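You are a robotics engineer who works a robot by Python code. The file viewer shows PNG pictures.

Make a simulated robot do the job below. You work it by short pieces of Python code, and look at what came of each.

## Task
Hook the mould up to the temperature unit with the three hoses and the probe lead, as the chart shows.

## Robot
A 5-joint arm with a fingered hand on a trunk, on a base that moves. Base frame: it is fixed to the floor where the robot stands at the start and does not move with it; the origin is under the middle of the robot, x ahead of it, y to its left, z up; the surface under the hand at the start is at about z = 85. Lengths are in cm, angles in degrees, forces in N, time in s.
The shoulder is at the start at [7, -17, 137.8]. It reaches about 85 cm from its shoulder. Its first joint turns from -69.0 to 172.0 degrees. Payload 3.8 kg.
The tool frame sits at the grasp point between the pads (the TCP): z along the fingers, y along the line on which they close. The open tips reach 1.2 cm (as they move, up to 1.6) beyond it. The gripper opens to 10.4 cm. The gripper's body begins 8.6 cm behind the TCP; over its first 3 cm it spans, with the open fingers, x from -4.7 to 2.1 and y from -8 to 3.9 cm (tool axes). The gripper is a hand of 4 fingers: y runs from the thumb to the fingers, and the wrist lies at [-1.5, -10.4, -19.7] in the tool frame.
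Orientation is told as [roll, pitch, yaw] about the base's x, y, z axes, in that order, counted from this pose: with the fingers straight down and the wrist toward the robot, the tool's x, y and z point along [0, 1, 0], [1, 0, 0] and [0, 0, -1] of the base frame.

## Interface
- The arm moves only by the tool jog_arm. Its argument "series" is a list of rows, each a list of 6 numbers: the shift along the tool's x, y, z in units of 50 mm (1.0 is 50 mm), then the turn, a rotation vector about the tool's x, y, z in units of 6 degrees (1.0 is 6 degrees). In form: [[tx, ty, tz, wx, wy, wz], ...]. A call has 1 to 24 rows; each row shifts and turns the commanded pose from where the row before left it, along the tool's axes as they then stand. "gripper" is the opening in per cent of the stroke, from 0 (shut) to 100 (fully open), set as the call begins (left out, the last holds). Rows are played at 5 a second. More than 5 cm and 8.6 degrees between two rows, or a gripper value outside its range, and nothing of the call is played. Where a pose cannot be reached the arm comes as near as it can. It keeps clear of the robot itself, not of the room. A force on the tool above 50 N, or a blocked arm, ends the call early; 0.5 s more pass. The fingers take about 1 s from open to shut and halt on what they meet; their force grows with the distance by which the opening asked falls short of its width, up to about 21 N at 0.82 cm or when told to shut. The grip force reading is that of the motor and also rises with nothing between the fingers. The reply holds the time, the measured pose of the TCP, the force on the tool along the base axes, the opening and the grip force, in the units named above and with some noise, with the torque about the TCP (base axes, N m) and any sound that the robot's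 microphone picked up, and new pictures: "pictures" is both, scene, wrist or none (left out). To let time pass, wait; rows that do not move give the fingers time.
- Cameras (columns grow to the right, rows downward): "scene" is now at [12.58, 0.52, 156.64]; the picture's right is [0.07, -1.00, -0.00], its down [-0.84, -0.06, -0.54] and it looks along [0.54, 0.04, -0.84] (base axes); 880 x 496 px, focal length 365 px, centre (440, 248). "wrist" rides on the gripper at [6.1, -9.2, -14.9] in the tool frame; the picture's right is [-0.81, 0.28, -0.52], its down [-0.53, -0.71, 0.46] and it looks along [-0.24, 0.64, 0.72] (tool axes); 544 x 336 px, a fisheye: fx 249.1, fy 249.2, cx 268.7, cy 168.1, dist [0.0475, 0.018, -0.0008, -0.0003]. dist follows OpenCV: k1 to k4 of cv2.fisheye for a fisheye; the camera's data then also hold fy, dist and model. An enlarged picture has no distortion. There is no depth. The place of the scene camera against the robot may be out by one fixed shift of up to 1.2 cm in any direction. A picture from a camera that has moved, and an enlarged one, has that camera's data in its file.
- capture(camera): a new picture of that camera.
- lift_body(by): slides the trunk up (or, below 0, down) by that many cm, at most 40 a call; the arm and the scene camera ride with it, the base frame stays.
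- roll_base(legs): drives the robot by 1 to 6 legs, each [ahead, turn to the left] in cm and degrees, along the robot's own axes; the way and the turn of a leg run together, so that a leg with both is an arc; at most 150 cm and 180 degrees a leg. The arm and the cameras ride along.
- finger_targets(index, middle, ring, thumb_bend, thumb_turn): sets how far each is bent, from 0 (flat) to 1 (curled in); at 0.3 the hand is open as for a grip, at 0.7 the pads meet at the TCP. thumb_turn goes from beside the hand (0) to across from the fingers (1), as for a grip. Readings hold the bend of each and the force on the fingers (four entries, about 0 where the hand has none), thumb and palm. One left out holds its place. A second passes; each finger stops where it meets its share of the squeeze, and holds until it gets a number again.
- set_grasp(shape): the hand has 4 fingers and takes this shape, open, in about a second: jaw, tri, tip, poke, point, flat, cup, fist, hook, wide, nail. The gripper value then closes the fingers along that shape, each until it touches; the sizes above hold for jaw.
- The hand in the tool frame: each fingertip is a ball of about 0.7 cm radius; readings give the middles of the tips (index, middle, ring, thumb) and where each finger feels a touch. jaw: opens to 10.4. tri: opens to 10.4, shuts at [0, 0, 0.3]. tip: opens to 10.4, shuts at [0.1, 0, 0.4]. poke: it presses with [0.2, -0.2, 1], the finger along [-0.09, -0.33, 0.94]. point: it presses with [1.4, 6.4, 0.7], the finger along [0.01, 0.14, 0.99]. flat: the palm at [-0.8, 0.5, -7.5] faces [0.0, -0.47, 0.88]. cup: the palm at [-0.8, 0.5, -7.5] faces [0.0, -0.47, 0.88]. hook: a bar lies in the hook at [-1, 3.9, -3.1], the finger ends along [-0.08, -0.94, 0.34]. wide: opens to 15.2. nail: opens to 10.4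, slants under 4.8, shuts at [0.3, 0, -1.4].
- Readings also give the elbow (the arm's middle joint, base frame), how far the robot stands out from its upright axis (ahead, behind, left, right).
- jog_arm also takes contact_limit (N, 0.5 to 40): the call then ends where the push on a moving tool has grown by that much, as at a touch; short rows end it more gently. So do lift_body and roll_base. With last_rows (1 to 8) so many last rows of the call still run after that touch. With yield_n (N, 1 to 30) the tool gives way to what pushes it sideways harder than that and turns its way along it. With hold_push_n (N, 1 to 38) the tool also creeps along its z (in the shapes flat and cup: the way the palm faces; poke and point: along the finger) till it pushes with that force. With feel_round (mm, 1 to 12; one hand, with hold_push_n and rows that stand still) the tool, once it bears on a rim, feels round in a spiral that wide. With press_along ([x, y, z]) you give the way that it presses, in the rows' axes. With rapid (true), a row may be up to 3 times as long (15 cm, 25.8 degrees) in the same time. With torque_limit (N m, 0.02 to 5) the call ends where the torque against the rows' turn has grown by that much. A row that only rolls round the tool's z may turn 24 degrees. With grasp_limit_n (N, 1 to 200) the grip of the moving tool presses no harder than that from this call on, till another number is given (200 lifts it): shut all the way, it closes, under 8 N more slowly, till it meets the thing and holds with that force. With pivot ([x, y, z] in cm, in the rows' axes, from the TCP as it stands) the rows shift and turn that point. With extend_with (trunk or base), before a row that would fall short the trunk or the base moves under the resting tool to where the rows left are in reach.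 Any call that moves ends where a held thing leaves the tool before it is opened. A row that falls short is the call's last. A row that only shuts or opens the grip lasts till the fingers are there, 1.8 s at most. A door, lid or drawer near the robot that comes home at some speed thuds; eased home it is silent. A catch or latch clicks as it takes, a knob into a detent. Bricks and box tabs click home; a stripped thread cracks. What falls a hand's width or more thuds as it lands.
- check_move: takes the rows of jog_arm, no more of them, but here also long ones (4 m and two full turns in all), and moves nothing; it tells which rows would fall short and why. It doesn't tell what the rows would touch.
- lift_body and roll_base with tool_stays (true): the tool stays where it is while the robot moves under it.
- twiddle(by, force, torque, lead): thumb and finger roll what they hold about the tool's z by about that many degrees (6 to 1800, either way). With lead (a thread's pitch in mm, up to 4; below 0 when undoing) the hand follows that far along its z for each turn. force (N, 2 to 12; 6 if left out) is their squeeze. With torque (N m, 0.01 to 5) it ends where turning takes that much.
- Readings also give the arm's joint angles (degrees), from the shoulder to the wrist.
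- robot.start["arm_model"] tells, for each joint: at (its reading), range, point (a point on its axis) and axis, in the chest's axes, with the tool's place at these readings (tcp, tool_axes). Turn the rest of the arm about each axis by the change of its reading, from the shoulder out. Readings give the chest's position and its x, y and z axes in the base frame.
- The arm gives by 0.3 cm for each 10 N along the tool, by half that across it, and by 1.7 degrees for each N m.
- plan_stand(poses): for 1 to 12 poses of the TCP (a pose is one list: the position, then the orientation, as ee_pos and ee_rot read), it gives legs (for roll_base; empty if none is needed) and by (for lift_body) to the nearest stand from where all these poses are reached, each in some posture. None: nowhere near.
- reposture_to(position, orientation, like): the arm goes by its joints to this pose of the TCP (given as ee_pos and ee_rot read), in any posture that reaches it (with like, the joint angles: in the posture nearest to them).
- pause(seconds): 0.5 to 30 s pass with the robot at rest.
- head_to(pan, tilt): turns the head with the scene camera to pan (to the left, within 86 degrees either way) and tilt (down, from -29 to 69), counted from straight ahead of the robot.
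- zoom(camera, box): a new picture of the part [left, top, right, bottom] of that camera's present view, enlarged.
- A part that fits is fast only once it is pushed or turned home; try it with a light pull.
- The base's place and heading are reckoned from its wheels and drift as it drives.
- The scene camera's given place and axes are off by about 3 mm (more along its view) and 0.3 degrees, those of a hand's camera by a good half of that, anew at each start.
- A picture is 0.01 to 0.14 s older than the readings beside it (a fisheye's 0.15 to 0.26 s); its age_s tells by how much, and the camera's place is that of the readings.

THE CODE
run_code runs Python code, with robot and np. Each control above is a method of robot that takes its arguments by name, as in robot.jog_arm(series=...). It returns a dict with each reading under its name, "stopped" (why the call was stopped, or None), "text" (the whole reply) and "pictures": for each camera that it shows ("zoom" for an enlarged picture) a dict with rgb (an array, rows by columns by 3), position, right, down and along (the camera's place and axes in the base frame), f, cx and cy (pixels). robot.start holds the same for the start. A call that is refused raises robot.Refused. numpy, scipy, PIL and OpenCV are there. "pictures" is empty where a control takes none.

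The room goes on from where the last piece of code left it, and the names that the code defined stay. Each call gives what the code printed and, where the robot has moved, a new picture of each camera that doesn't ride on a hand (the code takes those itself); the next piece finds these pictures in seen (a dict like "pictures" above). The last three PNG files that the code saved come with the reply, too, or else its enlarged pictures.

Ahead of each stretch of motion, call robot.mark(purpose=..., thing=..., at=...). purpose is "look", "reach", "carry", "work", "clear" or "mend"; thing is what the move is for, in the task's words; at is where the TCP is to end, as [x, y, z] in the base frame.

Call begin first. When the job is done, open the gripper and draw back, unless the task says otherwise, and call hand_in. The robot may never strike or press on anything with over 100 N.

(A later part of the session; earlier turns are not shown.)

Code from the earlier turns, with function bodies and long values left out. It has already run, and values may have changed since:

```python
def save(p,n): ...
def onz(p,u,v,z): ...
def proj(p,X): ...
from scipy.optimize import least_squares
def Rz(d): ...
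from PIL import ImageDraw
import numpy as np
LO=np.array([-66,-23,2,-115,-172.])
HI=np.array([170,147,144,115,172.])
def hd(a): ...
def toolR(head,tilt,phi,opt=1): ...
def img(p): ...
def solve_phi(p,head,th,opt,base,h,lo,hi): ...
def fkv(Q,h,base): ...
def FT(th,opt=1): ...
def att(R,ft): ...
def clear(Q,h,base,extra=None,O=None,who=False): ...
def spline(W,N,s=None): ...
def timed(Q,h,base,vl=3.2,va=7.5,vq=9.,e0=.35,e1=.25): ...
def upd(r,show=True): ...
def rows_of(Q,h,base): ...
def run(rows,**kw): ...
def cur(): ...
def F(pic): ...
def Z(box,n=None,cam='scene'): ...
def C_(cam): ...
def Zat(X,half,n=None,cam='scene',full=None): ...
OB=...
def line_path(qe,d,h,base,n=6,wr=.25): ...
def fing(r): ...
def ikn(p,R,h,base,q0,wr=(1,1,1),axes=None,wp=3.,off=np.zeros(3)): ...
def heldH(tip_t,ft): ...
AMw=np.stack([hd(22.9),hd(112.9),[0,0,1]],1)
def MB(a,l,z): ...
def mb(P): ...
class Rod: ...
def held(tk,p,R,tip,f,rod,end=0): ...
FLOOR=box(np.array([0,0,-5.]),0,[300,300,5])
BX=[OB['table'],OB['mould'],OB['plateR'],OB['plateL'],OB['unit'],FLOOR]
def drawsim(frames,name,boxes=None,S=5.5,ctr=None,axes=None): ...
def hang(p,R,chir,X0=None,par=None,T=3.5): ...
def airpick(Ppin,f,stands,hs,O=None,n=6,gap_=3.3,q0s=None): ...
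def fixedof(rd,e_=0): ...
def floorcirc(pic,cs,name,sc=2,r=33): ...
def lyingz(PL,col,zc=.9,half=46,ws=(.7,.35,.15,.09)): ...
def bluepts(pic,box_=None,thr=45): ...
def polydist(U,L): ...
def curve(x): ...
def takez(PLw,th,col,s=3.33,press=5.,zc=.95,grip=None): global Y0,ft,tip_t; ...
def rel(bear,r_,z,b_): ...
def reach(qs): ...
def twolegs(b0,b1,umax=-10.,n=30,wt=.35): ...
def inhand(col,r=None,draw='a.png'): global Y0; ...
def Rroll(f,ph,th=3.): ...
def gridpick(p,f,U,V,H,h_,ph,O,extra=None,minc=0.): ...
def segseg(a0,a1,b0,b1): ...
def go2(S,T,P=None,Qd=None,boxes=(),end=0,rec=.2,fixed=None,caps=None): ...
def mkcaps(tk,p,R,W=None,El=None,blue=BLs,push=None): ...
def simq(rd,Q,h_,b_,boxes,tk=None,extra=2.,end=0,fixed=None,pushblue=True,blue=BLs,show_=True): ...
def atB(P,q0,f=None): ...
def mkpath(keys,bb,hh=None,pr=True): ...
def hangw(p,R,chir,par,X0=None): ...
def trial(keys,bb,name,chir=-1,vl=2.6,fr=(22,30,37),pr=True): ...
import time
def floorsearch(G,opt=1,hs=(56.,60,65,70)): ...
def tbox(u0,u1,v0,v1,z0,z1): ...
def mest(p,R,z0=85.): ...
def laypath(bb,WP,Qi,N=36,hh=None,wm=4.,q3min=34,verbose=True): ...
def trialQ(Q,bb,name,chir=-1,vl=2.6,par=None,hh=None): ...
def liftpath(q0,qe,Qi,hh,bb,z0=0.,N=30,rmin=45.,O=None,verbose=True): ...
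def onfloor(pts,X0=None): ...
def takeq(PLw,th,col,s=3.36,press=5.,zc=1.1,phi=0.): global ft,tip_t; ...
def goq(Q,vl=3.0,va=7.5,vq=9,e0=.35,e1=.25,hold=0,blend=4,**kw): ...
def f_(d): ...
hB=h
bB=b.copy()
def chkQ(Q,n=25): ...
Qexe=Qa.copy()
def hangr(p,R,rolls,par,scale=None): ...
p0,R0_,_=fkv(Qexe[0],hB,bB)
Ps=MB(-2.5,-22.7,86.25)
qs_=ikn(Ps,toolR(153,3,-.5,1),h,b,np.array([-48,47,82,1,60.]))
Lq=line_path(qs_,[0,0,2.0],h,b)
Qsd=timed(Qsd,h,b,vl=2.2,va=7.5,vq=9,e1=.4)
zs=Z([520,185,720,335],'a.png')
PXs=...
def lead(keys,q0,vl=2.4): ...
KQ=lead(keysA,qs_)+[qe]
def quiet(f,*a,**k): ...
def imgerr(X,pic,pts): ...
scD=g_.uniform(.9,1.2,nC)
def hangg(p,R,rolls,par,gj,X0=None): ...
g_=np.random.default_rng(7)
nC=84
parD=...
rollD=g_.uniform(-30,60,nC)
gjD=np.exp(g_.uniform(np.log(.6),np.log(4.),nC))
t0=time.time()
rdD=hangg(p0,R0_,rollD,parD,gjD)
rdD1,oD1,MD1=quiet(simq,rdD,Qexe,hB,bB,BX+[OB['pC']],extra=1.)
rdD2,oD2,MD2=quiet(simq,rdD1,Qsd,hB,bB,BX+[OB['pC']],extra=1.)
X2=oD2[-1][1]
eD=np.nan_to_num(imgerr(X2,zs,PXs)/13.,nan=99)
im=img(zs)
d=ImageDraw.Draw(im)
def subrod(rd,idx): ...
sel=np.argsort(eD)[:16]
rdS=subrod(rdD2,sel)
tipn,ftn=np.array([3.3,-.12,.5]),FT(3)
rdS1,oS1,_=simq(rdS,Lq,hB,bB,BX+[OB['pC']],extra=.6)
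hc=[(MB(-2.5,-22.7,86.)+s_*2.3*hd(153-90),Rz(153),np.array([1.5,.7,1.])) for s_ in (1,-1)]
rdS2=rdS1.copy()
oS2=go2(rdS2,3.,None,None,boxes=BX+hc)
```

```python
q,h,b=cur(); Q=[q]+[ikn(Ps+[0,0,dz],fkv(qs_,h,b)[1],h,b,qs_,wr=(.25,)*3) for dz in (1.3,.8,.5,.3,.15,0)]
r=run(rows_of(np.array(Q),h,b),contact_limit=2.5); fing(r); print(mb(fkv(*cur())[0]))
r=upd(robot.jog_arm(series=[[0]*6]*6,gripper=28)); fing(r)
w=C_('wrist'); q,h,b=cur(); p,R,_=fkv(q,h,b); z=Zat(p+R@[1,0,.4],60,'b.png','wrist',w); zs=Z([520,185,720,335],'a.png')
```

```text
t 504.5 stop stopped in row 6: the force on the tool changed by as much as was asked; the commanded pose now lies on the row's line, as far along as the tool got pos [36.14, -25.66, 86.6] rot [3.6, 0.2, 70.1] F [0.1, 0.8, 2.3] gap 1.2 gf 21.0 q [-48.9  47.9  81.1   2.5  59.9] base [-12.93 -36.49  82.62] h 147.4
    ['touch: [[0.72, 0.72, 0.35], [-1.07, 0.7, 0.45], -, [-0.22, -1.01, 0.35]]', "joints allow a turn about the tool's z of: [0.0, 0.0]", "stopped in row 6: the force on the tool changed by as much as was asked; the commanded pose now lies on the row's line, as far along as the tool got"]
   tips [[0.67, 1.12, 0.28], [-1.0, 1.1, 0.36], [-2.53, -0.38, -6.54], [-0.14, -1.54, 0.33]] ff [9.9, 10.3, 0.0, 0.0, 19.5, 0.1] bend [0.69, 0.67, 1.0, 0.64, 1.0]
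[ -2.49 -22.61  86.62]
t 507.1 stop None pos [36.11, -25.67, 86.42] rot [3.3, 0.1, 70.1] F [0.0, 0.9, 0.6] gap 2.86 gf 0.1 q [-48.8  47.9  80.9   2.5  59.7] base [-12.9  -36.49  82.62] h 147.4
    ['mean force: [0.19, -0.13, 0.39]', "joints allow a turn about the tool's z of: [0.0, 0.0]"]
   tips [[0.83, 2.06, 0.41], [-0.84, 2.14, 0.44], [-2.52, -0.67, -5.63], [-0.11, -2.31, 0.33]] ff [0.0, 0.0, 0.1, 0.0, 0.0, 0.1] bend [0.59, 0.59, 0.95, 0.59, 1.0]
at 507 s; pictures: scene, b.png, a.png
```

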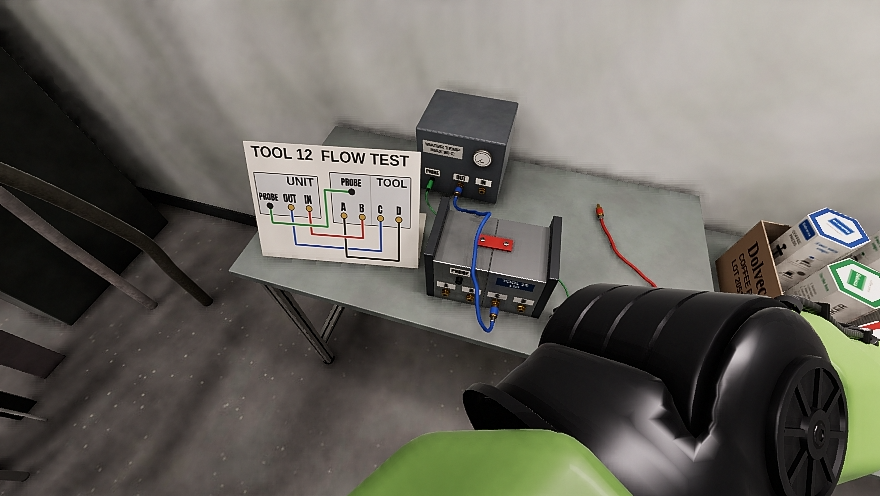

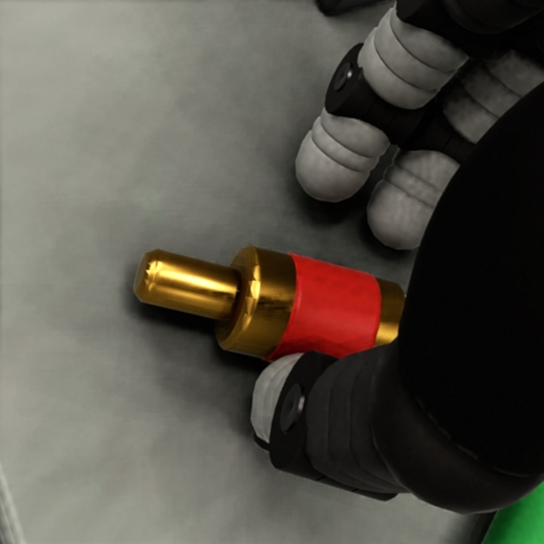

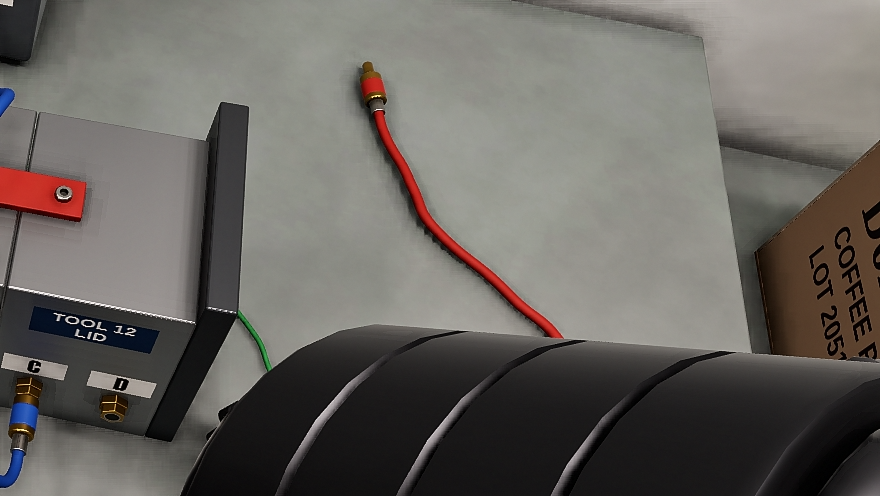

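```python
a_=onz(F(z),140,277,85.9); c_=onz(F(z),400,312,85.9); hg=np.degrees(np.arctan2(*(a_-c_)[1::-1])); print(mb(a_),hg)
PLw=lyingz((a_,hg),'red',zc=85.93); print(mb(PLw[0]))
PXf=[(367,63),(378,112),(388,145),(408,178),(424,218),(452,247),(490,277),(520,305),(558,336)]
print([mb(onz(F(zs),*px,85.5))[:2].round(1).tolist() for px in PXf]); save(w,'w.png')
Xe=oS2[-1][1]; e_=imgerr(Xe,zs,PXf)/13; print(e_.round(1)); print(np.c_[parD[sel]*[1,1000,1,1,1],gjD[sel]].round(2))
```

```text
[ -5.4  -21.29  85.9 ] 174.6852292002904
  edges {'sil': 40, 'band': 43, 'tip': 0} med res 0.005 cm sd depth 0.059
plug [ 32.75 -31.2   85.62] 166.5 -0.073 cam-fk [ 0.14  0.09 -0.19] in tool [ 3.05 -1.32  0.97]
[ -5.38 -21.21  85.8 ]
[[42.2, -31.1], [36.5, -32.0], [33.0, -32.7], [29.8, -34.3], [25.9, -35.4], [23.4, -37.5], [21.2, -40.3], [19.1, -42.4], [16.9, -45.0]]
[0.9 0.8 1.  1.  1.3 1.6 3.3 3.7 2.4 4.4 2.1 4.1 1.7 4.2 4.  2. ]
[[11.28  8.1   0.33  0.35  0.91  1.43]
 [11.1   7.18  0.31  0.31  1.    0.78]
 [ 6.35  6.84  0.3   0.31  0.94  1.1 ]
 [10.58  7.67  0.31  0.25  0.91  0.67]
 [ 9.84  7.55  0.29  0.36  0.93  2.58]
 [11.11  7.1   0.26  0.65  0.97  1.09]
 [ 9.74  6.67  0.27  0.43  1.1   0.85]
 [ 6.51  8.29  0.26  0.29  1.11  3.27]
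 [ 8.26  8.41  0.25  0.67  0.96  0.98]
 [10.81  8.48  0.31  0.28  0.95  1.95]
 [ 8.53  6.58  0.32  0.74  0.95  0.96]
 [ 7.12  7.31  0.31  0.28  1.1   2.83]
 [ 8.79  7.93  0.27  0.44  0.91  2.02]
 [ 5.92  7.01  0.28  0.26  1.05  2.6 ]
 [ 8.6   8.83  0.27  0.42  1.02  2.59]
 [11.16  7.07  0.24  0.59  1.01  1.15]]
at 507 s; pictures: a.png, w.png
```

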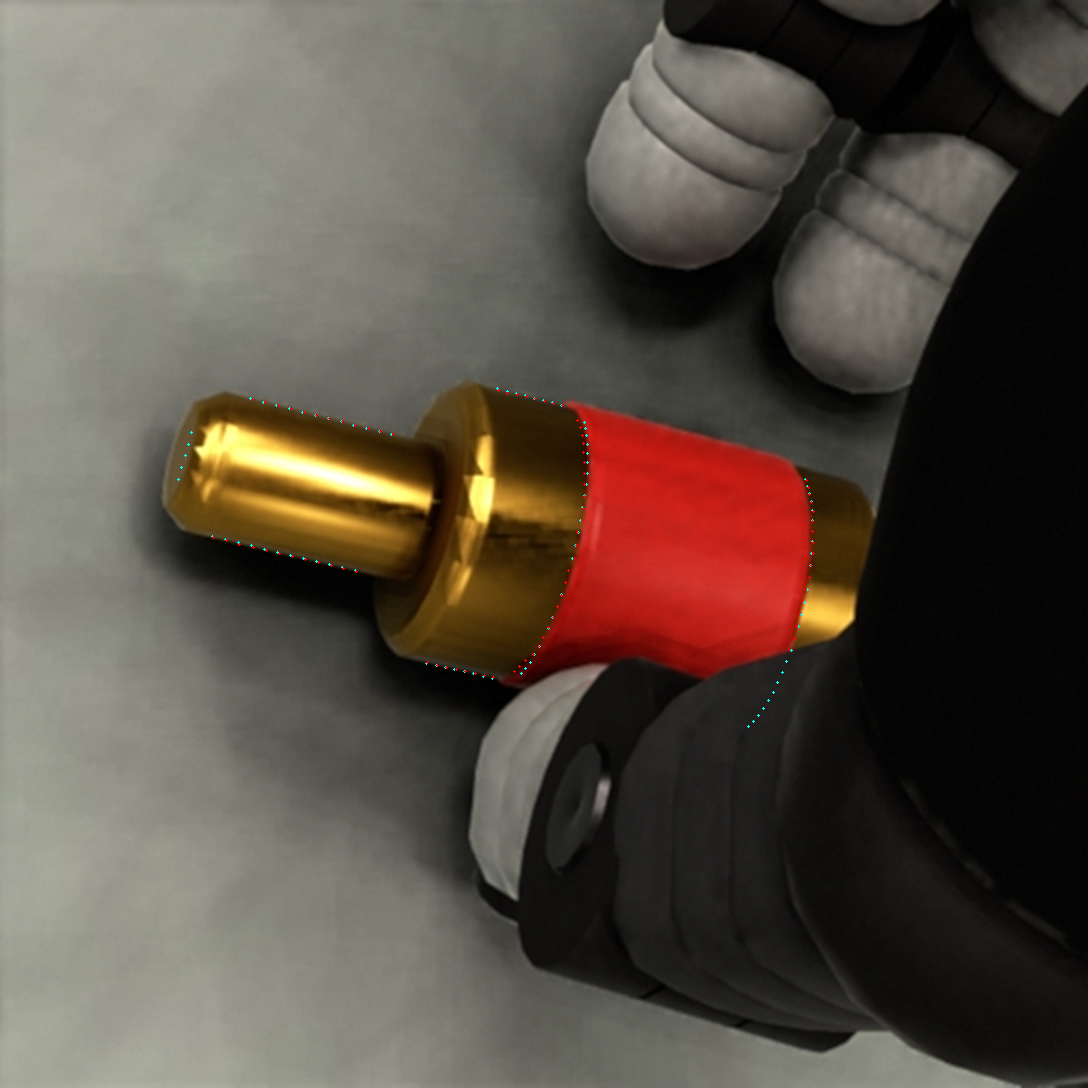

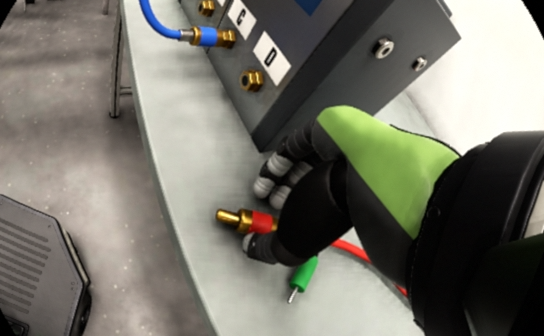

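```python
rdT=subrod(rdS2,[0,1,2,3,4,5,12,15,0,1,3,2]); rdT.mu[8:,0]=[.24,.22,.35,.22]
lowK=[x for x in KQ[3:]]
def showK(K):
    for x in K: p,R,k=fkv(np.array(x,float),hB,bB); my,mz=mest(p,R); print(np.round(x,0),mb(p).round(0),att(R,ftn),'z',(R[:,2]@AMw).round(1),'My %.1f'%my,clear(np.array(x,float),hB,bB,heldH(tipn,ftn),who=True))
def simK(K,rd,name,vl=2.6,fr=(.25,.4,.55,.7),extra=3.,ctr=(14,-24,100),S=4.5):
    Qd=timed(spline([np.array(x,float) for x in K],60),hB,bB,vl=vl,va=7.5,vq=10,e1=.2); n=len(Qd); print('rows',n)
    r2,o,M=simq(rd,Qd,hB,bB,BX+[OB['pC']],extra=extra); print('  twist',M[-1,:,0].round(1),'knee',[mb(x[12]).round(0)[:2].tolist() for x in o[-1][1]]); drawsim([o[int(n*x)] for x in fr]+[o[-1]],name,ctr=ctr,S=S); return Qd,r2,o,M
upK=[qs_,[-53,55,80,14,80],[-55,65,68,35,120],[-42,73,54,38,152],[-22,79,48,12,167]]
KP=upK+[[-12,83,58,-48,167],[-17,82,70,-97,167],[-26,74,79,-107,167],[-33,61,92,-104,165],[-41,51,108,-93,143],[-45,42,117,-74,100]]+lowK
KQ2=upK+[[-4,86,50,-35,167],[2,88,56,-70,167],[-8,84,50,-40,167],[-24,79,42,20,166],[-42,74,48,48,153],[-56,68,64,48,128],[-58,55,94,8,102]]+lowK
showK(KP); SP=simK(KP,rdT,'a.png'); SQ=simK(KQ2,rdT,'b.png')
```

```text
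[-48.  47.  80.   3.  59.] [ -2. -23.  86.] [153.1   0.2  -0.2] z [-0.  0. -1.] My 0.2 {'table': (-0.1, (21,)), 'mould': (3.8, (11,)), 'plateR': (2.0, (11,)), 'sD': (5.7, (11,)), 'apron': (3.0, (21,))}
[-53  55  80  14  80] [ -2. -22.  90.] [147.9  14.9   1.3] z [-0.2  0.2 -1. ] My 0.4 {'table': (3.7, (17,)), 'mould': (3.4, (11,)), 'plateR': (1.5, (11,)), 'sD': (5.9, (11,))}
[-55  65  68  35 120] [  3. -23.  97.] [122.2  35.8  18.4] z [-0.4  0.5 -0.7] My 0.7 {'mould': (5.3, (19,)), 'plateR': (3.4, (19,))}
[-42  73  54  38 152] [ 19. -21. 106.] [94.3 45.1 25.2] z [-0.2  0.8 -0.6] My 1.1 {'plateR': (3.3, (20,))}
[-22  79  48  12 167] [ 38. -21. 121.] [77.3 58.6  6.4] z [ 0.4  0.8 -0.5] My 1.3 {}
[-12  83  58 -48 167] [ 43. -31. 133.] [ 61.7  62.2 -28.9] z [ 0.9  0.1 -0.4] My 1.2 {}
[-17  82  70 -97 167] [ 32. -38. 133.] [ 44.8  56.5 -50.9] z [ 0.8 -0.5 -0.3] My 1.0 {}
[ -26   74   79 -107  167] [ 24. -39. 122.] [ 39.9  44.9 -49.6] z [ 0.7 -0.6 -0.4] My 1.2 {}
[ -33   61   92 -104  165] [ 15. -35. 107.] [ 36.   30.8 -32.1] z [ 0.6 -0.4 -0.7] My 1.4 {}
[-41  51 108 -93 143] [  3. -27.  98.] [ 52.5   6.4 -13.4] z [ 0.3 -0.1 -1. ] My 1.0 {'plateR': (3.8, (9,))}
[-45  42 117 -74 100] [ -7. -18.  93.] [95.  -7.2  7.4] z [-0.1 -0.  -1. ] My 0.7 {'mould': (4.6, (7,)), 'plateR': (3.9, (11,))}
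[-45.  34. 117. -52.  81.] [-12. -10.  91.] [116.1   6.2  11.6] z [-0.2  0.1 -1. ] My 0.5 {'table': (5.9, (17,)), 'pC': (3.8, (11,)), 'blue1': (2.2, (11,)), 'blue2': (5.8, (7,))}
[-32.  20. 118. -76.  88.] [-14.  -4.  91.] [92.   5.1 19.8] z [-0.3  0.2 -0.9] My 0.5 {'pC': (4.4, (11,)), 'blue1': (-0.7, (7,)), 'blue2': (2.4, (7,))}
[-19.  13. 112. -90. 107.] [-12.   2.  91.] [66.   3.  25.3] z [-0.2  0.4 -0.9] My 0.5 {'table': (5.7, (11,)), 'pC': (4.9, (11,)), 'blue1': (-1.3, (14,)), 'blue2': (0.6, (14,))}
[ -9.  12. 101. -99. 133.] [-8.  4. 90.] [36.   1.  23.7] z [-0.   0.4 -0.9] My 0.4 {'table': (3.8, (16,)), 'sA': (5.0, (19,)), 'sB': (5.5, (11,)), 'sMP': (6.0, (7,)), 'pC': (3.9, (11,)), 'blue1': (-0.7, (14,)), 'blue2': (-0.5, (14,))}
[  -4.   14.   95. -104.  142.] [-6.  2. 90.] [25.   0.  17.8] z [ 0.   0.3 -1. ] My 0.4 {'table': (3.3, (17,)), 'mould': (4.0, (19,)), 'plateL': (3.9, (5,)), 'sA': (3.8, (19,)), 'sB': (2.7, (19,)), 'sC': (4.5, (11,)), 'sMP': (3.9, (9,)), 'pC': (1.6, (11,)), 'blue1': (-1.9, (14,)), 'blue2': (-1.7, (4,)), 'blue3': (4.1, (5,))}
[  -4.   16.   93. -106.  143.] [-5. -0. 90.] [22.9 -0.  14.3] z [ 0.1  0.2 -1. ] My 0.4 {'table': (3.2, (17,)), 'mould': (3.1, (19,)), 'plateL': (3.9, (5,)), 'sA': (5.0, (19,)), 'sB': (1.5, (19,)), 'sC': (3.2, (11,)), 'sMP': (2.9, (9,)), 'pC': (-0.1, (11,)), 'blue1': (-2.4, (12,)), 'blue2': (-2.8, (4,)), 'blue3': (2.6, (5,))}
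rows 84
  pitch min [-0.  -0.2  0.  -0.6  0.3 -0.1  0.2  0.   0.1 -0.5 -0.1  0.3] max [ 2.5  2.8  1.7  3.   2.6  2.6  2.5  3.1  7.6 13.8  3.   2.3] last [1.3 2.6 1.  0.1 1.1 0.9 1.  1.1 5.8 4.9 1.2 1. ] | yaw max [ 3.1  2.5  2.3  2.8  3.   3.6  3.1  3.5  3.  16.3  2.9  2. ] last [-2.1 -1.1 -1.4 -1.6 -1.9 -2.4 -2.  -2.2  0.1 -2.1 -1.9 -1.1]
  other plug [((11, -25, 86), -2, 0), ((-8, -20, 86), -43, 28), ((15, -26, 86), -4, 0), ((13, -34, 86), -2, 0), ((13, -26, 86), -3, 0), ((15, -24, 86), 1, 0), ((16, -25, 86), -1, 0), ((14, -23, 86), 2, 0), ((-11, 9, 40), 87, -80), ((-12, -15, 43), -56, -63), ((10, -25, 86), -3, 0), ((10, -24, 86), -1, 0)]
  twist [ 0.   0.1  0.  -0.5 -0.   0.2  0.2  0.   0.   0.2 -0.  -0. ] knee [[-15.0, -21.0], [-17.0, -4.0], [-11.0, -21.0], [-3.0, -15.0], [-13.0, -21.0], [-10.0, -22.0], [-10.0, -22.0], [-12.0, -22.0], [-11.0, 9.0], [-15.0, -1.0], [-15.0, -21.0], [-15.0, -20.0]]
rows 95
  pitch min [-1.2 -1.  -0.3 -0.5 -1.  -0.9 -0.4 -0.8 -0.3 -0.5 -0.7 -0.5] max [2.5 2.2 1.7 1.9 2.4 2.  2.  1.9 7.3 2.1 2.8 1.8] last [ 1.2 -0.6  1.   0.1  1.2  1.   1.   1.1  4.7  0.5  1.2  1. ] | yaw max [3.2 3.1 2.2 2.8 3.  3.8 3.  3.6 3.9 2.6 3.3 2. ] last [-2.1 -1.7 -1.4 -1.5 -1.9 -2.3 -2.  -2.1 -2.6 -2.  -1.6 -1.1]
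  other plug [((14, -21, 86), 6, 0), ((14, -32, 86), -8, 0), ((15, -24, 86), -1, 0), ((13, -34, 86), -2, 0), ((13, -24, 86), 0, 0), ((14, -25, 86), 0, 0), ((16, -25, 86), 0, 0), ((12, -24, 86), -1, 0), ((-8, -17, 43), -39, -66), ((4, -32, 86), -27, 0), ((10, -22, 86), 5, 0), ((12, -22, 86), 2, 0)]
  twist [ 0.1 -0.3  0.  -0.6 -0.   0.2  0.2 -0.   0.2 -0.2 -0.  -0. ] knee [[-12.0, -21.0], [-3.0, -14.0], [-11.0, -21.0], [-2.0, -14.0], [-12.0, -21.0], [-12.0, -22.0], [-10.0, -22.0], [-14.0, -21.0], [-14.0, -4.0], [-2.0, -11.0], [-16.0, -20.0], [-14.0, -20.0]]
at 507 s; pictures: a.png, b.png
```

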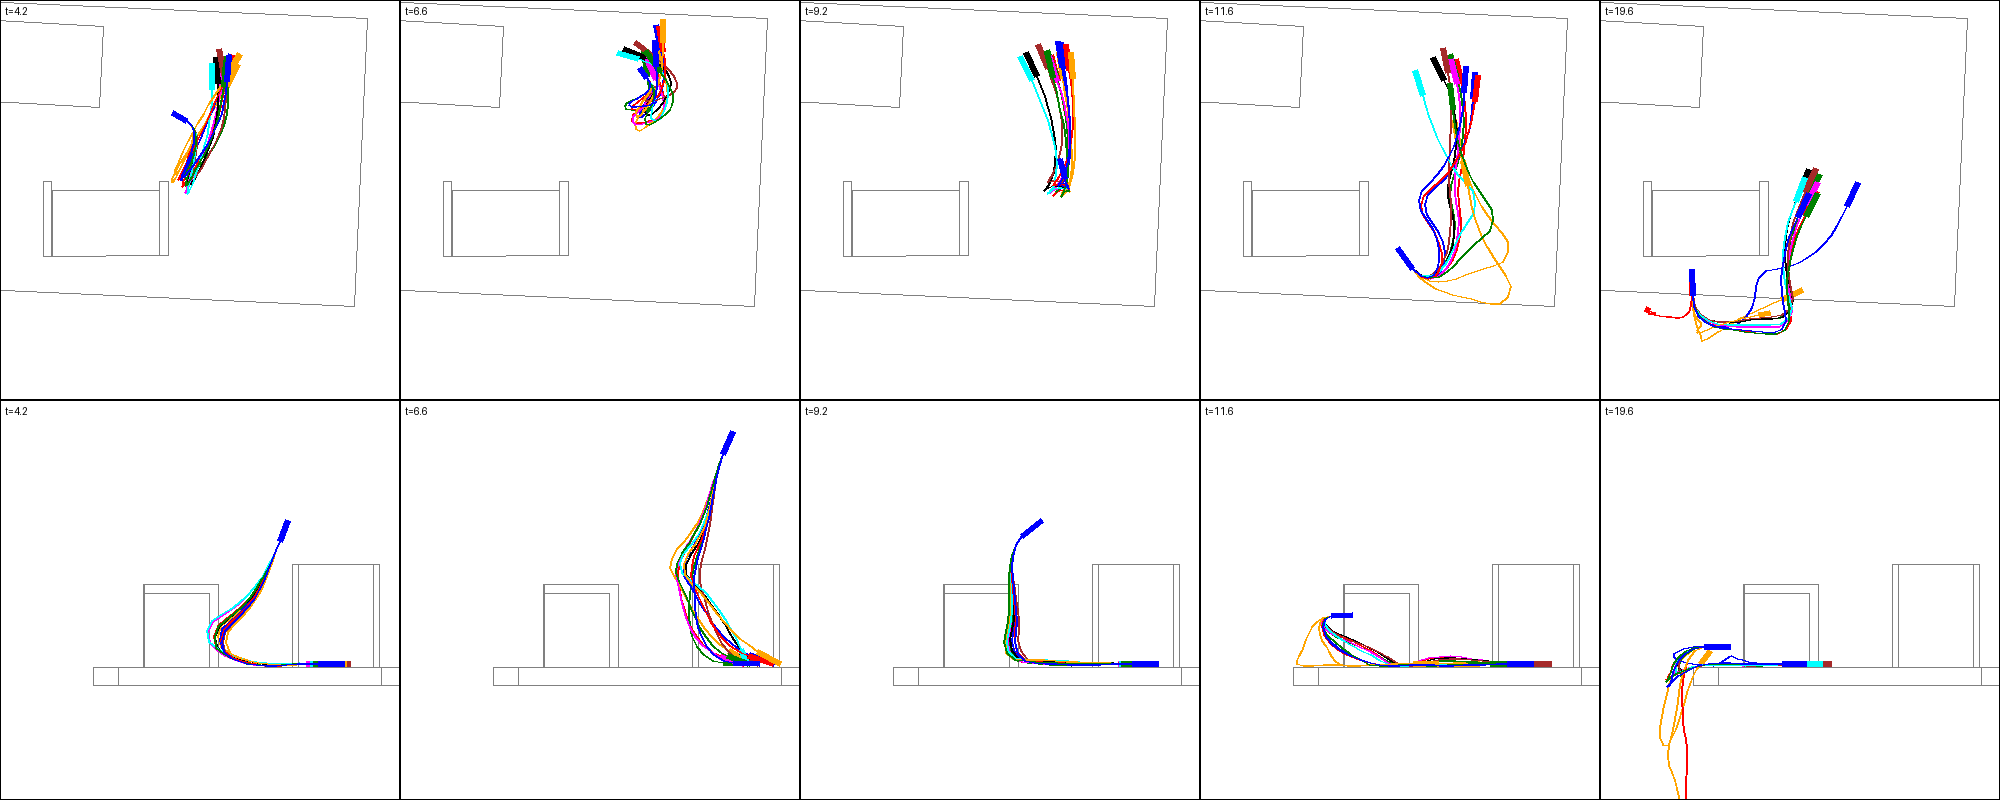

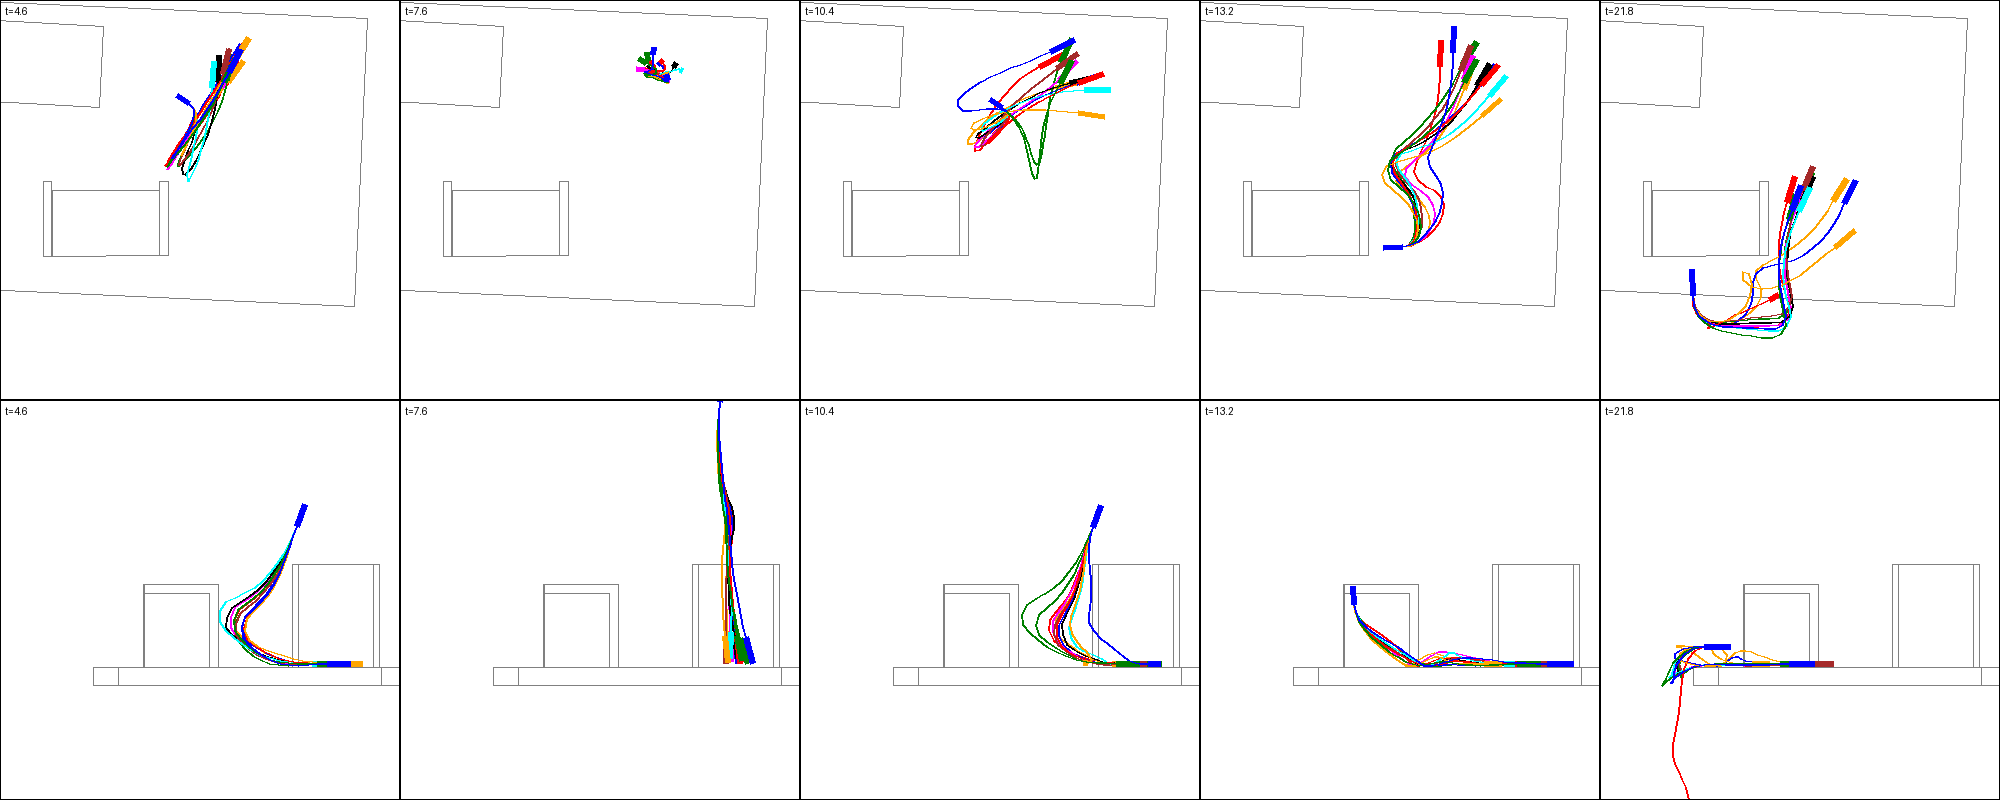

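```python
def keyq(P_,q0,wq_=.03,w=(1,1,.6,.5,1)):
    def f(x):
        p,R,_=fkv(x,hB,bB); my,mz=mest(p,R); return np.r_[mb(p)-P_,wq_*np.array(w)*(x-q0),3*max(abs(my)-1.1,0),.5*max(42-x[2],0)]
    return least_squares(f,np.clip(np.array(q0,float),LO+5.1,HI-5.1),bounds=(LO+5,HI-5)).x
Ps2=MB(4,-38,86.25)
for hg in range(130,160,4): print(hg,[(round(float(s_['phi']),1),s_['q'].round(0)) for s_ in solve_phi(Ps2,hg,3,1,bB,hB,-12,12)])
qs2=ikn(Ps2,toolR(144,3,-.5,1),hB,bB,np.array([-45,49,57,19,69.])); L2q=line_path(qs2,[0,0,2.5],hB,bB); print(qs2)
def flipK(z1,a1):
    return [qs_,[-53,55,80,13,80],keyq([4,-24,97],[-55,65,70,25,120]),keyq([a1-4,-26,z1-4],[-42,72,60,10,155]),keyq([a1,-36,z1],[-36,75,65,-30,167]),keyq([a1-4,-46,z1-6],[-42,72,68,-35,165]),keyq([11,-46,96],[-52,64,60,-5,125]),L2q[0],L2q[3],qs2]
K1=flipK(116,26); showK(K1); SF1=simK(K1,rdT,'a.png',extra=1.5,fr=(.35,.5,.65,.8))
K2=flipK(108,22); SF2=simK(K2,rdT,'b.png',extra=1.5,fr=(.35,.5,.65,.8))
```

```text
130 [(2.8, array([-45.,  50.,  52.,  15.,  80.]))]
134 [(1.5, array([-44.,  50.,  50.,  20.,  76.]))]
138 [(-0.3, array([-42.,  49.,  46.,  25.,  72.]))]
142 [(-3.0, array([-40.,  48.,  41.,  32.,  67.]))]
146 [(-8.2, array([-34.,  45.,  30.,  43.,  60.]))]
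150 []
154 []
158 []
[-42.04  48.7   44.84  28.57  66.58]
[-48.  47.  80.   3.  59.] [ -2. -23.  86.] [153.1   0.2  -0.2] z [-0.  0. -1.] My 0.2 {'table': (-0.1, (21,)), 'mould': (3.8, (11,)), 'plateR': (2.0, (11,)), 'sD': (5.7, (11,)), 'apron': (3.0, (21,))}
[-53  55  80  13  80] [ -2. -22.  90.] [147.3  14.1   1.6] z [-0.2  0.2 -1. ] My 0.4 {'table': (3.5, (17,)), 'mould': (3.7, (11,)), 'plateR': (1.8, (11,))}
[-56.  68.  68.  34. 120.] [  4. -24.  97.] [123.5  32.7  18. ] z [-0.4  0.5 -0.8] My 0.7 {'plateR': (4.1, (19,))}
[-46.  80.  41.  52. 167.] [ 22. -26. 112.] [82.2 42.  35.4] z [-0.2  0.8 -0.6] My 1.3 {}
[-28.  71.  80. -92. 167.] [ 26. -36. 116.] [ 43.1  42.1 -36.9] z [ 0.7 -0.4 -0.6] My 1.4 {}
[-31.  65.  67. -84. 167.] [ 22. -46. 110.] [ 36.8  35.9 -38.1] z [ 0.6 -0.5 -0.6] My 1.4 {}
[-61.  67.  52.  11. 125.] [ 11. -46.  96.] [103.    1.3   7.2] z [-0.1  0.1 -1. ] My 0.9 {}
[-48.  53.  50.  29.  73.] [  4. -38.  89.] [144.9   1.4   1. ] z [-0.1  0.1 -1. ] My 0.4 {'table': (2.7, (21,)), 'apron': (5.8, (21,))}
[-45.  51.  48.  28.  70.] [  4. -38.  88.] [144.1   0.1  -0.3] z [-0.  0. -1.] My 0.3 {'table': (1.5, (21,)), 'apron': (4.6, (21,))}
[-42.  49.  45.  29.  67.] [  4. -38.  87.] [143.3  -1.1  -1.5] z [ 0.  0. -1.] My 0.2 {'table': (0.2, (20,)), 'apron': (3.3, (20,))}
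rows 70
  pitch min [-2.5 -2.5 -1.1 -2.2 -2.3 -2.  -1.7 -2.5 -2.1 -2.5 -2.1 -1.1] max [3.1 2.7 2.1 2.5 2.8 3.4 3.  3.3 2.9 2.3 2.8 1.9] last [-2.3  0.6 -1.   0.6 -2.2 -1.6 -1.7 -1.9  0.6  0.6 -1.7  0.4] | yaw max [2.5 2.6 1.8 2.5 2.  2.9 2.2 3.2 2.2 2.4 2.7 1.7] last [ 0.3 -0.5  0.2 -0.4 -0.2  0.8 -0.1  0.5 -0.5  0.   0.8 -0.3]
  other plug [((38, -37, 86), 43, 0), ((36, -40, 86), 65, 0), ((39, -35, 86), 49, 0), ((37, -41, 86), 66, 0), ((37, -36, 86), 42, 0), ((39, -35, 86), 52, 0), ((39, -34, 86), 42, 0), ((37, -35, 86), 50, 0), ((38, -40, 86), 62, 0), ((33, -44, 86), 61, 0), ((38, -36, 86), 46, 0), ((39, -39, 86), 64, 0)]
  twist [ 0.1  0.  -0.   0.   0.2 -0.   0.   0.1  0.  -0.  -0.1 -0. ] knee [[15.0, -46.0], [21.0, -61.0], [16.0, -45.0], [20.0, -61.0], [14.0, -46.0], [17.0, -45.0], [17.0, -46.0], [16.0, -46.0], [22.0, -60.0], [16.0, -64.0], [16.0, -47.0], [23.0, -59.0]]
rows 56
  pitch min [-2.7 -2.6 -0.9 -1.4 -3.3 -1.5 -1.6 -2.2 -3.7 -2.5 -1.3 -1.3] max [3.3 3.  2.1 2.8 2.9 3.6 3.1 3.5 2.7 2.5 3.1 1.9] last [0.7 0.6 0.5 0.5 0.5 0.7 0.6 0.6 0.6 0.5 0.6 0.4] | yaw max [1.9 1.9 1.2 2.3 1.9 1.9 1.6 1.9 1.9 2.1 2.2 1.4] last [-1.7 -1.5 -1.1 -1.9 -1.4 -1.8 -1.6 -1.5  0.5  1.3 -2.1 -1.1]
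  other plug [((38, -35, 86), 47, 0), ((36, -35, 86), 39, 0), ((39, -33, 86), 55, 0), ((41, -34, 86), 29, 0), ((36, -34, 86), 49, 0), ((39, -32, 86), 61, 0), ((39, -33, 86), 55, 0), ((37, -32, 86), 62, 0), ((22, -41, 86), 95, 0), ((13, -42, 86), 97, 0), ((39, -33, 86), 48, 0), ((37, -34, 86), 48, 0)]
  twist [ 0.2  0.1  0.  -0.4  0.   0.3  0.2  0.1 -0.  -0.1  0.1  0. ] knee [[18.0, -32.0], [16.0, -31.0], [19.0, -33.0], [18.0, -28.0], [17.0, -31.0], [20.0, -34.0], [20.0, -34.0], [19.0, -33.0], [14.0, -64.0], [4.0, -65.0], [19.0, -32.0], [18.0, -31.0]]
at 507 s; pictures: a.png, b.png
```

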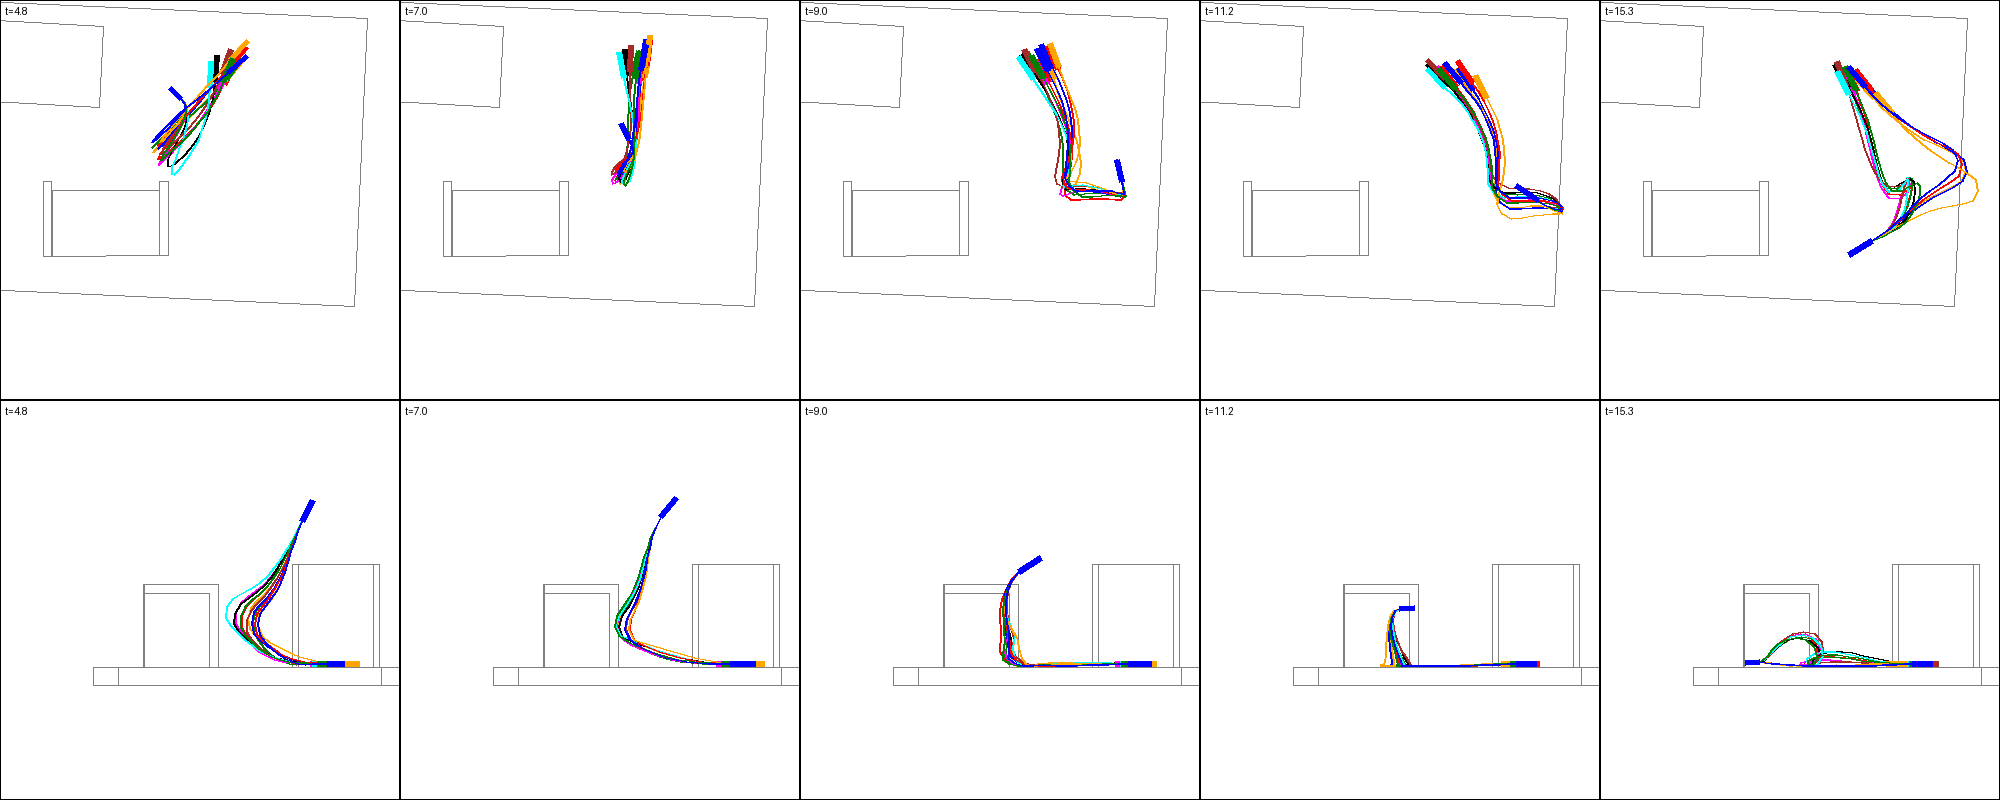

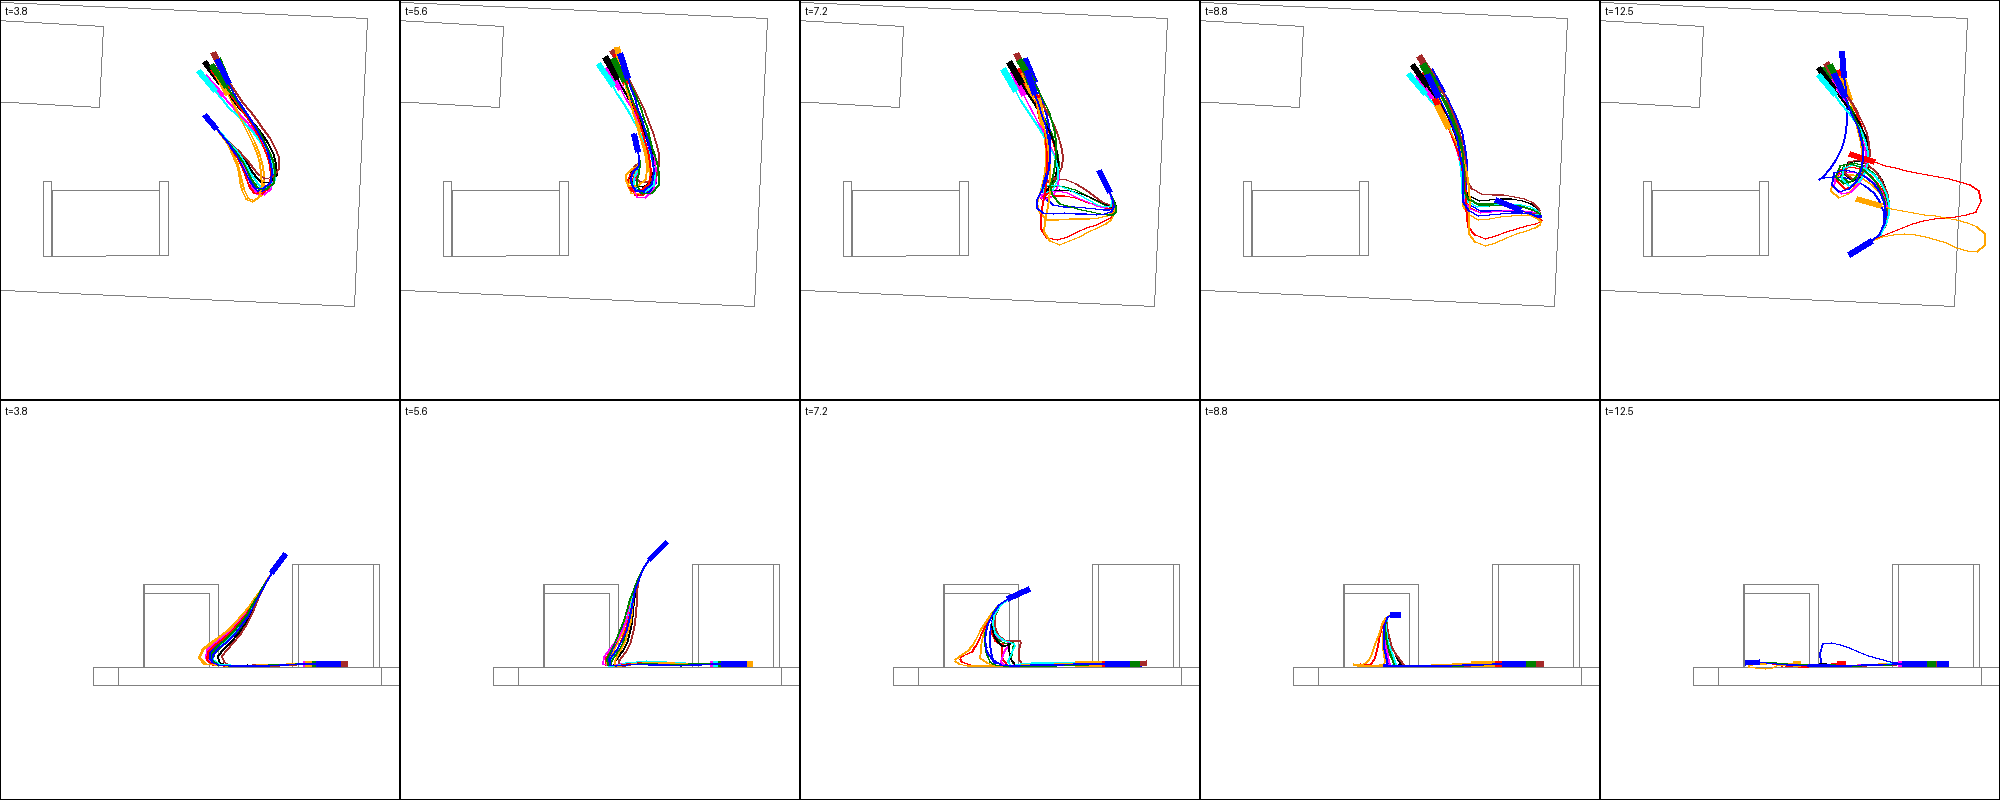

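```python
def prof(S_,step=3):
    Qd,_,o,M=S_; p,R,_=fkv(Qd,hB,bB)
    for i in range(1,len(Qd),step): print(i,Qd[i].round(0),mb(p[i]).round(0),att(R[i],ftn),'My',M[i-1,:8,1].min().round(1),M[i-1,:8,1].max().round(1),'knee',np.mean([mb(x[12]) for x in o[i][1]],0).round(0),np.std([mb(x[12]) for x in o[i][1]],0).round(0))
prof(SQ)
for P_ in ((0,-35),(-2,-35),(-3,-33)):
    print(P_,[(hg,round(float(s_['phi']),1),s_['q'].round(0).tolist()) for hg in range(144,162,4) for s_ in solve_phi(MB(*P_,86.25),hg,3,1,bB,hB,-12,12)])
```

```text
1 [-49.  49.  80.   5.  64.] [ -2. -22.  87.] [152.1   3.6  -0.4] My 0.4 0.5 knee [ 17. -44.  86.] [1. 1. 0.]
4 [-55.  58.  78.  20.  91.] [ -2. -22.  92.] [143.3  22.    4.6] My 0.1 0.3 knee [ 16. -43.  86.] [1. 1. 0.]
7 [-55.  65.  69.  34. 118.] [  2. -23.  96.] [124.   35.   17.4] My 0.3 0.5 knee [ 17. -44.  86.] [1. 1. 0.]
10 [-51.  69.  61.  40. 135.] [  9. -22. 100.] [109.1  40.2  24.2] My 0.3 0.7 knee [ 17. -44.  86.] [1. 1. 0.]
13 [-45.  72.  56.  40. 147.] [ 15. -21. 104.] [98.7 43.4 26. ] My 0.3 0.5 knee [ 16. -43.  86.] [1. 0. 0.]
16 [-39.  74.  53.  36. 155.] [ 22. -20. 108.] [91.1 46.6 23.7] My 0.5 0.7 knee [ 14. -38.  86.] [1. 1. 0.]
19 [-33.  76.  50.  28. 161.] [ 28. -20. 112.] [85.1 50.4 18.8] My 0.8 1.3 knee [ 14. -27.  88.] [1. 1. 0.]
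22 [-27.  78.  49.  19. 165.] [ 34. -20. 117.] [80.1 55.  12.1] My 1.0 1.7 knee [ 20. -19.  93.] [1. 1. 1.]
25 [-20.  80.  48.   9. 168.] [ 39. -22. 122.] [76.4 59.9  3.9] My 0.9 1.4 knee [ 26. -18.  99.] [2. 1. 1.]
28 [-14.  82.  47.  -3. 168.] [ 43. -24. 129.] [74.7 64.4 -6.6] My 0.7 1.4 knee [ 32. -18. 104.] [2. 1. 1.]
31 [ -9.  84.  48. -17. 168.] [ 46. -28. 135.] [ 73.6  67.9 -19.6] My 0.2 1.4 knee [ 37. -21. 110.] [2. 3. 1.]
34 [ -4.  86.  50. -37. 167.] [ 46. -32. 141.] [ 67.8  71.2 -31.3] My 0.5 1.1 knee [ 40. -27. 114.] [2. 3. 1.]
37 [  1.  88.  54. -61. 167.] [ 43. -37. 146.] [ 51.   75.4 -34.8] My 0.7 1.4 knee [ 43. -33. 118.] [1. 1. 0.]
40 [ -2.  86.  54. -59. 167.] [ 43. -37. 142.] [ 52.1  71.4 -34.3] My 0.3 0.7 knee [ 38. -33. 114.] [1. 1. 0.]
43 [ -9.  84.  49. -37. 167.] [ 45. -34. 135.] [ 62.9  65.7 -27.7] My 0.6 1.8 knee [ 43. -33. 107.] [3. 4. 1.]
46 [-15.  82.  45. -12. 168.] [ 44. -30. 129.] [ 70.2  62.2 -14.2] My 0.8 2.2 knee [ 42. -26. 102.] [3. 6. 2.]
49 [-20.  80.  42.  10. 167.] [ 41. -26. 123.] [76.1 59.  -0.4] My 0.5 2.0 knee [ 35. -22.  98.] [6. 6. 1.]
52 [-26.  78.  42.  25. 165.] [ 35. -24. 118.] [81.1 55.  10.1] My 0.5 2.2 knee [ 27. -21.  93.] [4. 5. 1.]
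55 [-32.  77.  44.  36. 162.] [ 29. -22. 114.] [85.9 51.2 18.8] My 1.2 1.7 knee [ 22. -22.  87.] [2. 3. 0.]
58 [-39.  75.  46.  45. 157.] [ 22. -22. 110.] [91.4 48.2 25.7] My -0.3 0.4 knee [ 21. -24.  86.] [2. 3. 0.]
61 [-45.  73.  50.  50. 149.] [ 16. -22. 106.] [98.8 45.9 29.6] My -1.1 0.2 knee [ 21. -23.  86.] [2. 3. 0.]
64 [-51.  71.  56.  51. 139.] [  9. -23. 103.] [108.4  44.4  30. ] My -1.2 0.3 knee [ 21. -23.  86.] [2. 3. 0.]
67 [-57.  68.  65.  47. 127.] [  2. -23. 100.] [118.8  43.   27.1] My -1.0 0.1 knee [ 21. -24.  86.] [1. 3. 0.]
70 [-60.  62.  78.  34. 114.] [ -5. -21.  96.] [127.   39.7  21.1] My -0.8 -0.2 knee [ 18. -25.  86.] [2. 4. 0.]
73 [-58.  55.  95.   7. 102.] [ -9. -16.  93.] [129.7  30.2  13.2] My -0.8 -0.1 knee [ 13. -27.  86.] [4. 7. 0.]
76 [-54.  46. 108. -23.  88.] [-10. -13.  92.] [128.3  16.    9.3] My -0.2 0.5 knee [ 10. -27.  86.] [4. 6. 0.]
79 [-45.  34. 117. -53.  81.] [-12. -10.  91.] [115.7   6.1  11.7] My 0.1 0.9 knee [  7. -25.  86.] [3. 5. 0.]
82 [-33.  21. 118. -74.  87.] [-14.  -4.  92.] [94.   5.1 19.1] My -0.3 0.6 knee [  2. -22.  86.] [3. 4. 0.]
85 [-22.  14. 113. -87. 102.] [-13.   1.  91.] [72.   3.6 24.6] My -0.7 0.4 knee [ -4. -21.  86.] [4. 4. 0.]
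88 [-14.  13. 107. -95. 121.] [-10.   3.  91.] [49.8  1.9 25.4] My -0.8 0.4 knee [ -7. -18.  84.] [5. 6. 5.]
91 [  -6.   13.   98. -102.  139.] [-7.  3. 90.] [29.1  0.3 21.1] My -0.6 0.7 knee [ -9. -15.  85.] [ 5. 11.  3.]
94 [  -4.   16.   93. -106.  143.] [-5. -0. 90.] [22.9 -0.  14.3] My -0.6 1.3 knee [ -8. -17.  83.] [4. 5. 6.]
(0, -35) [(144, 3.9, [-50.0, 50.0, 61.0, 16.0, 70.0]), (148, 2.1, [-49.0, 50.0, 58.0, 21.0, 66.0]), (152, -0.5, [-47.0, 49.0, 55.0, 27.0, 61.0]), (156, -4.6, [-45.0, 47.0, 48.0, 36.0, 56.0])]
(-2, -35) [(144, 6.4, [-53.0, 51.0, 66.0, 13.0, 71.0]), (148, 4.9, [-52.0, 50.0, 63.0, 17.0, 67.0]), (152, 2.8, [-51.0, 49.0, 61.0, 22.0, 62.0]), (156, -0.1, [-50.0, 48.0, 57.0, 29.0, 58.0]), (160, -4.9, [-46.0, 46.0, 50.0, 38.0, 52.0])]
(-3, -33) [(144, 7.4, [-54.0, 51.0, 71.0, 8.0, 71.0]), (148, 6.1, [-54.0, 50.0, 70.0, 11.0, 67.0]), (152, 4.4, [-53.0, 50.0, 68.0, 16.0, 63.0]), (156, 2.1, [-52.0, 49.0, 65.0, 21.0, 59.0]), (160, -1.1, [-51.0, 48.0, 61.0, 28.0, 54.0])]
at 507 s; pictures: none, as the robot has not moved
```

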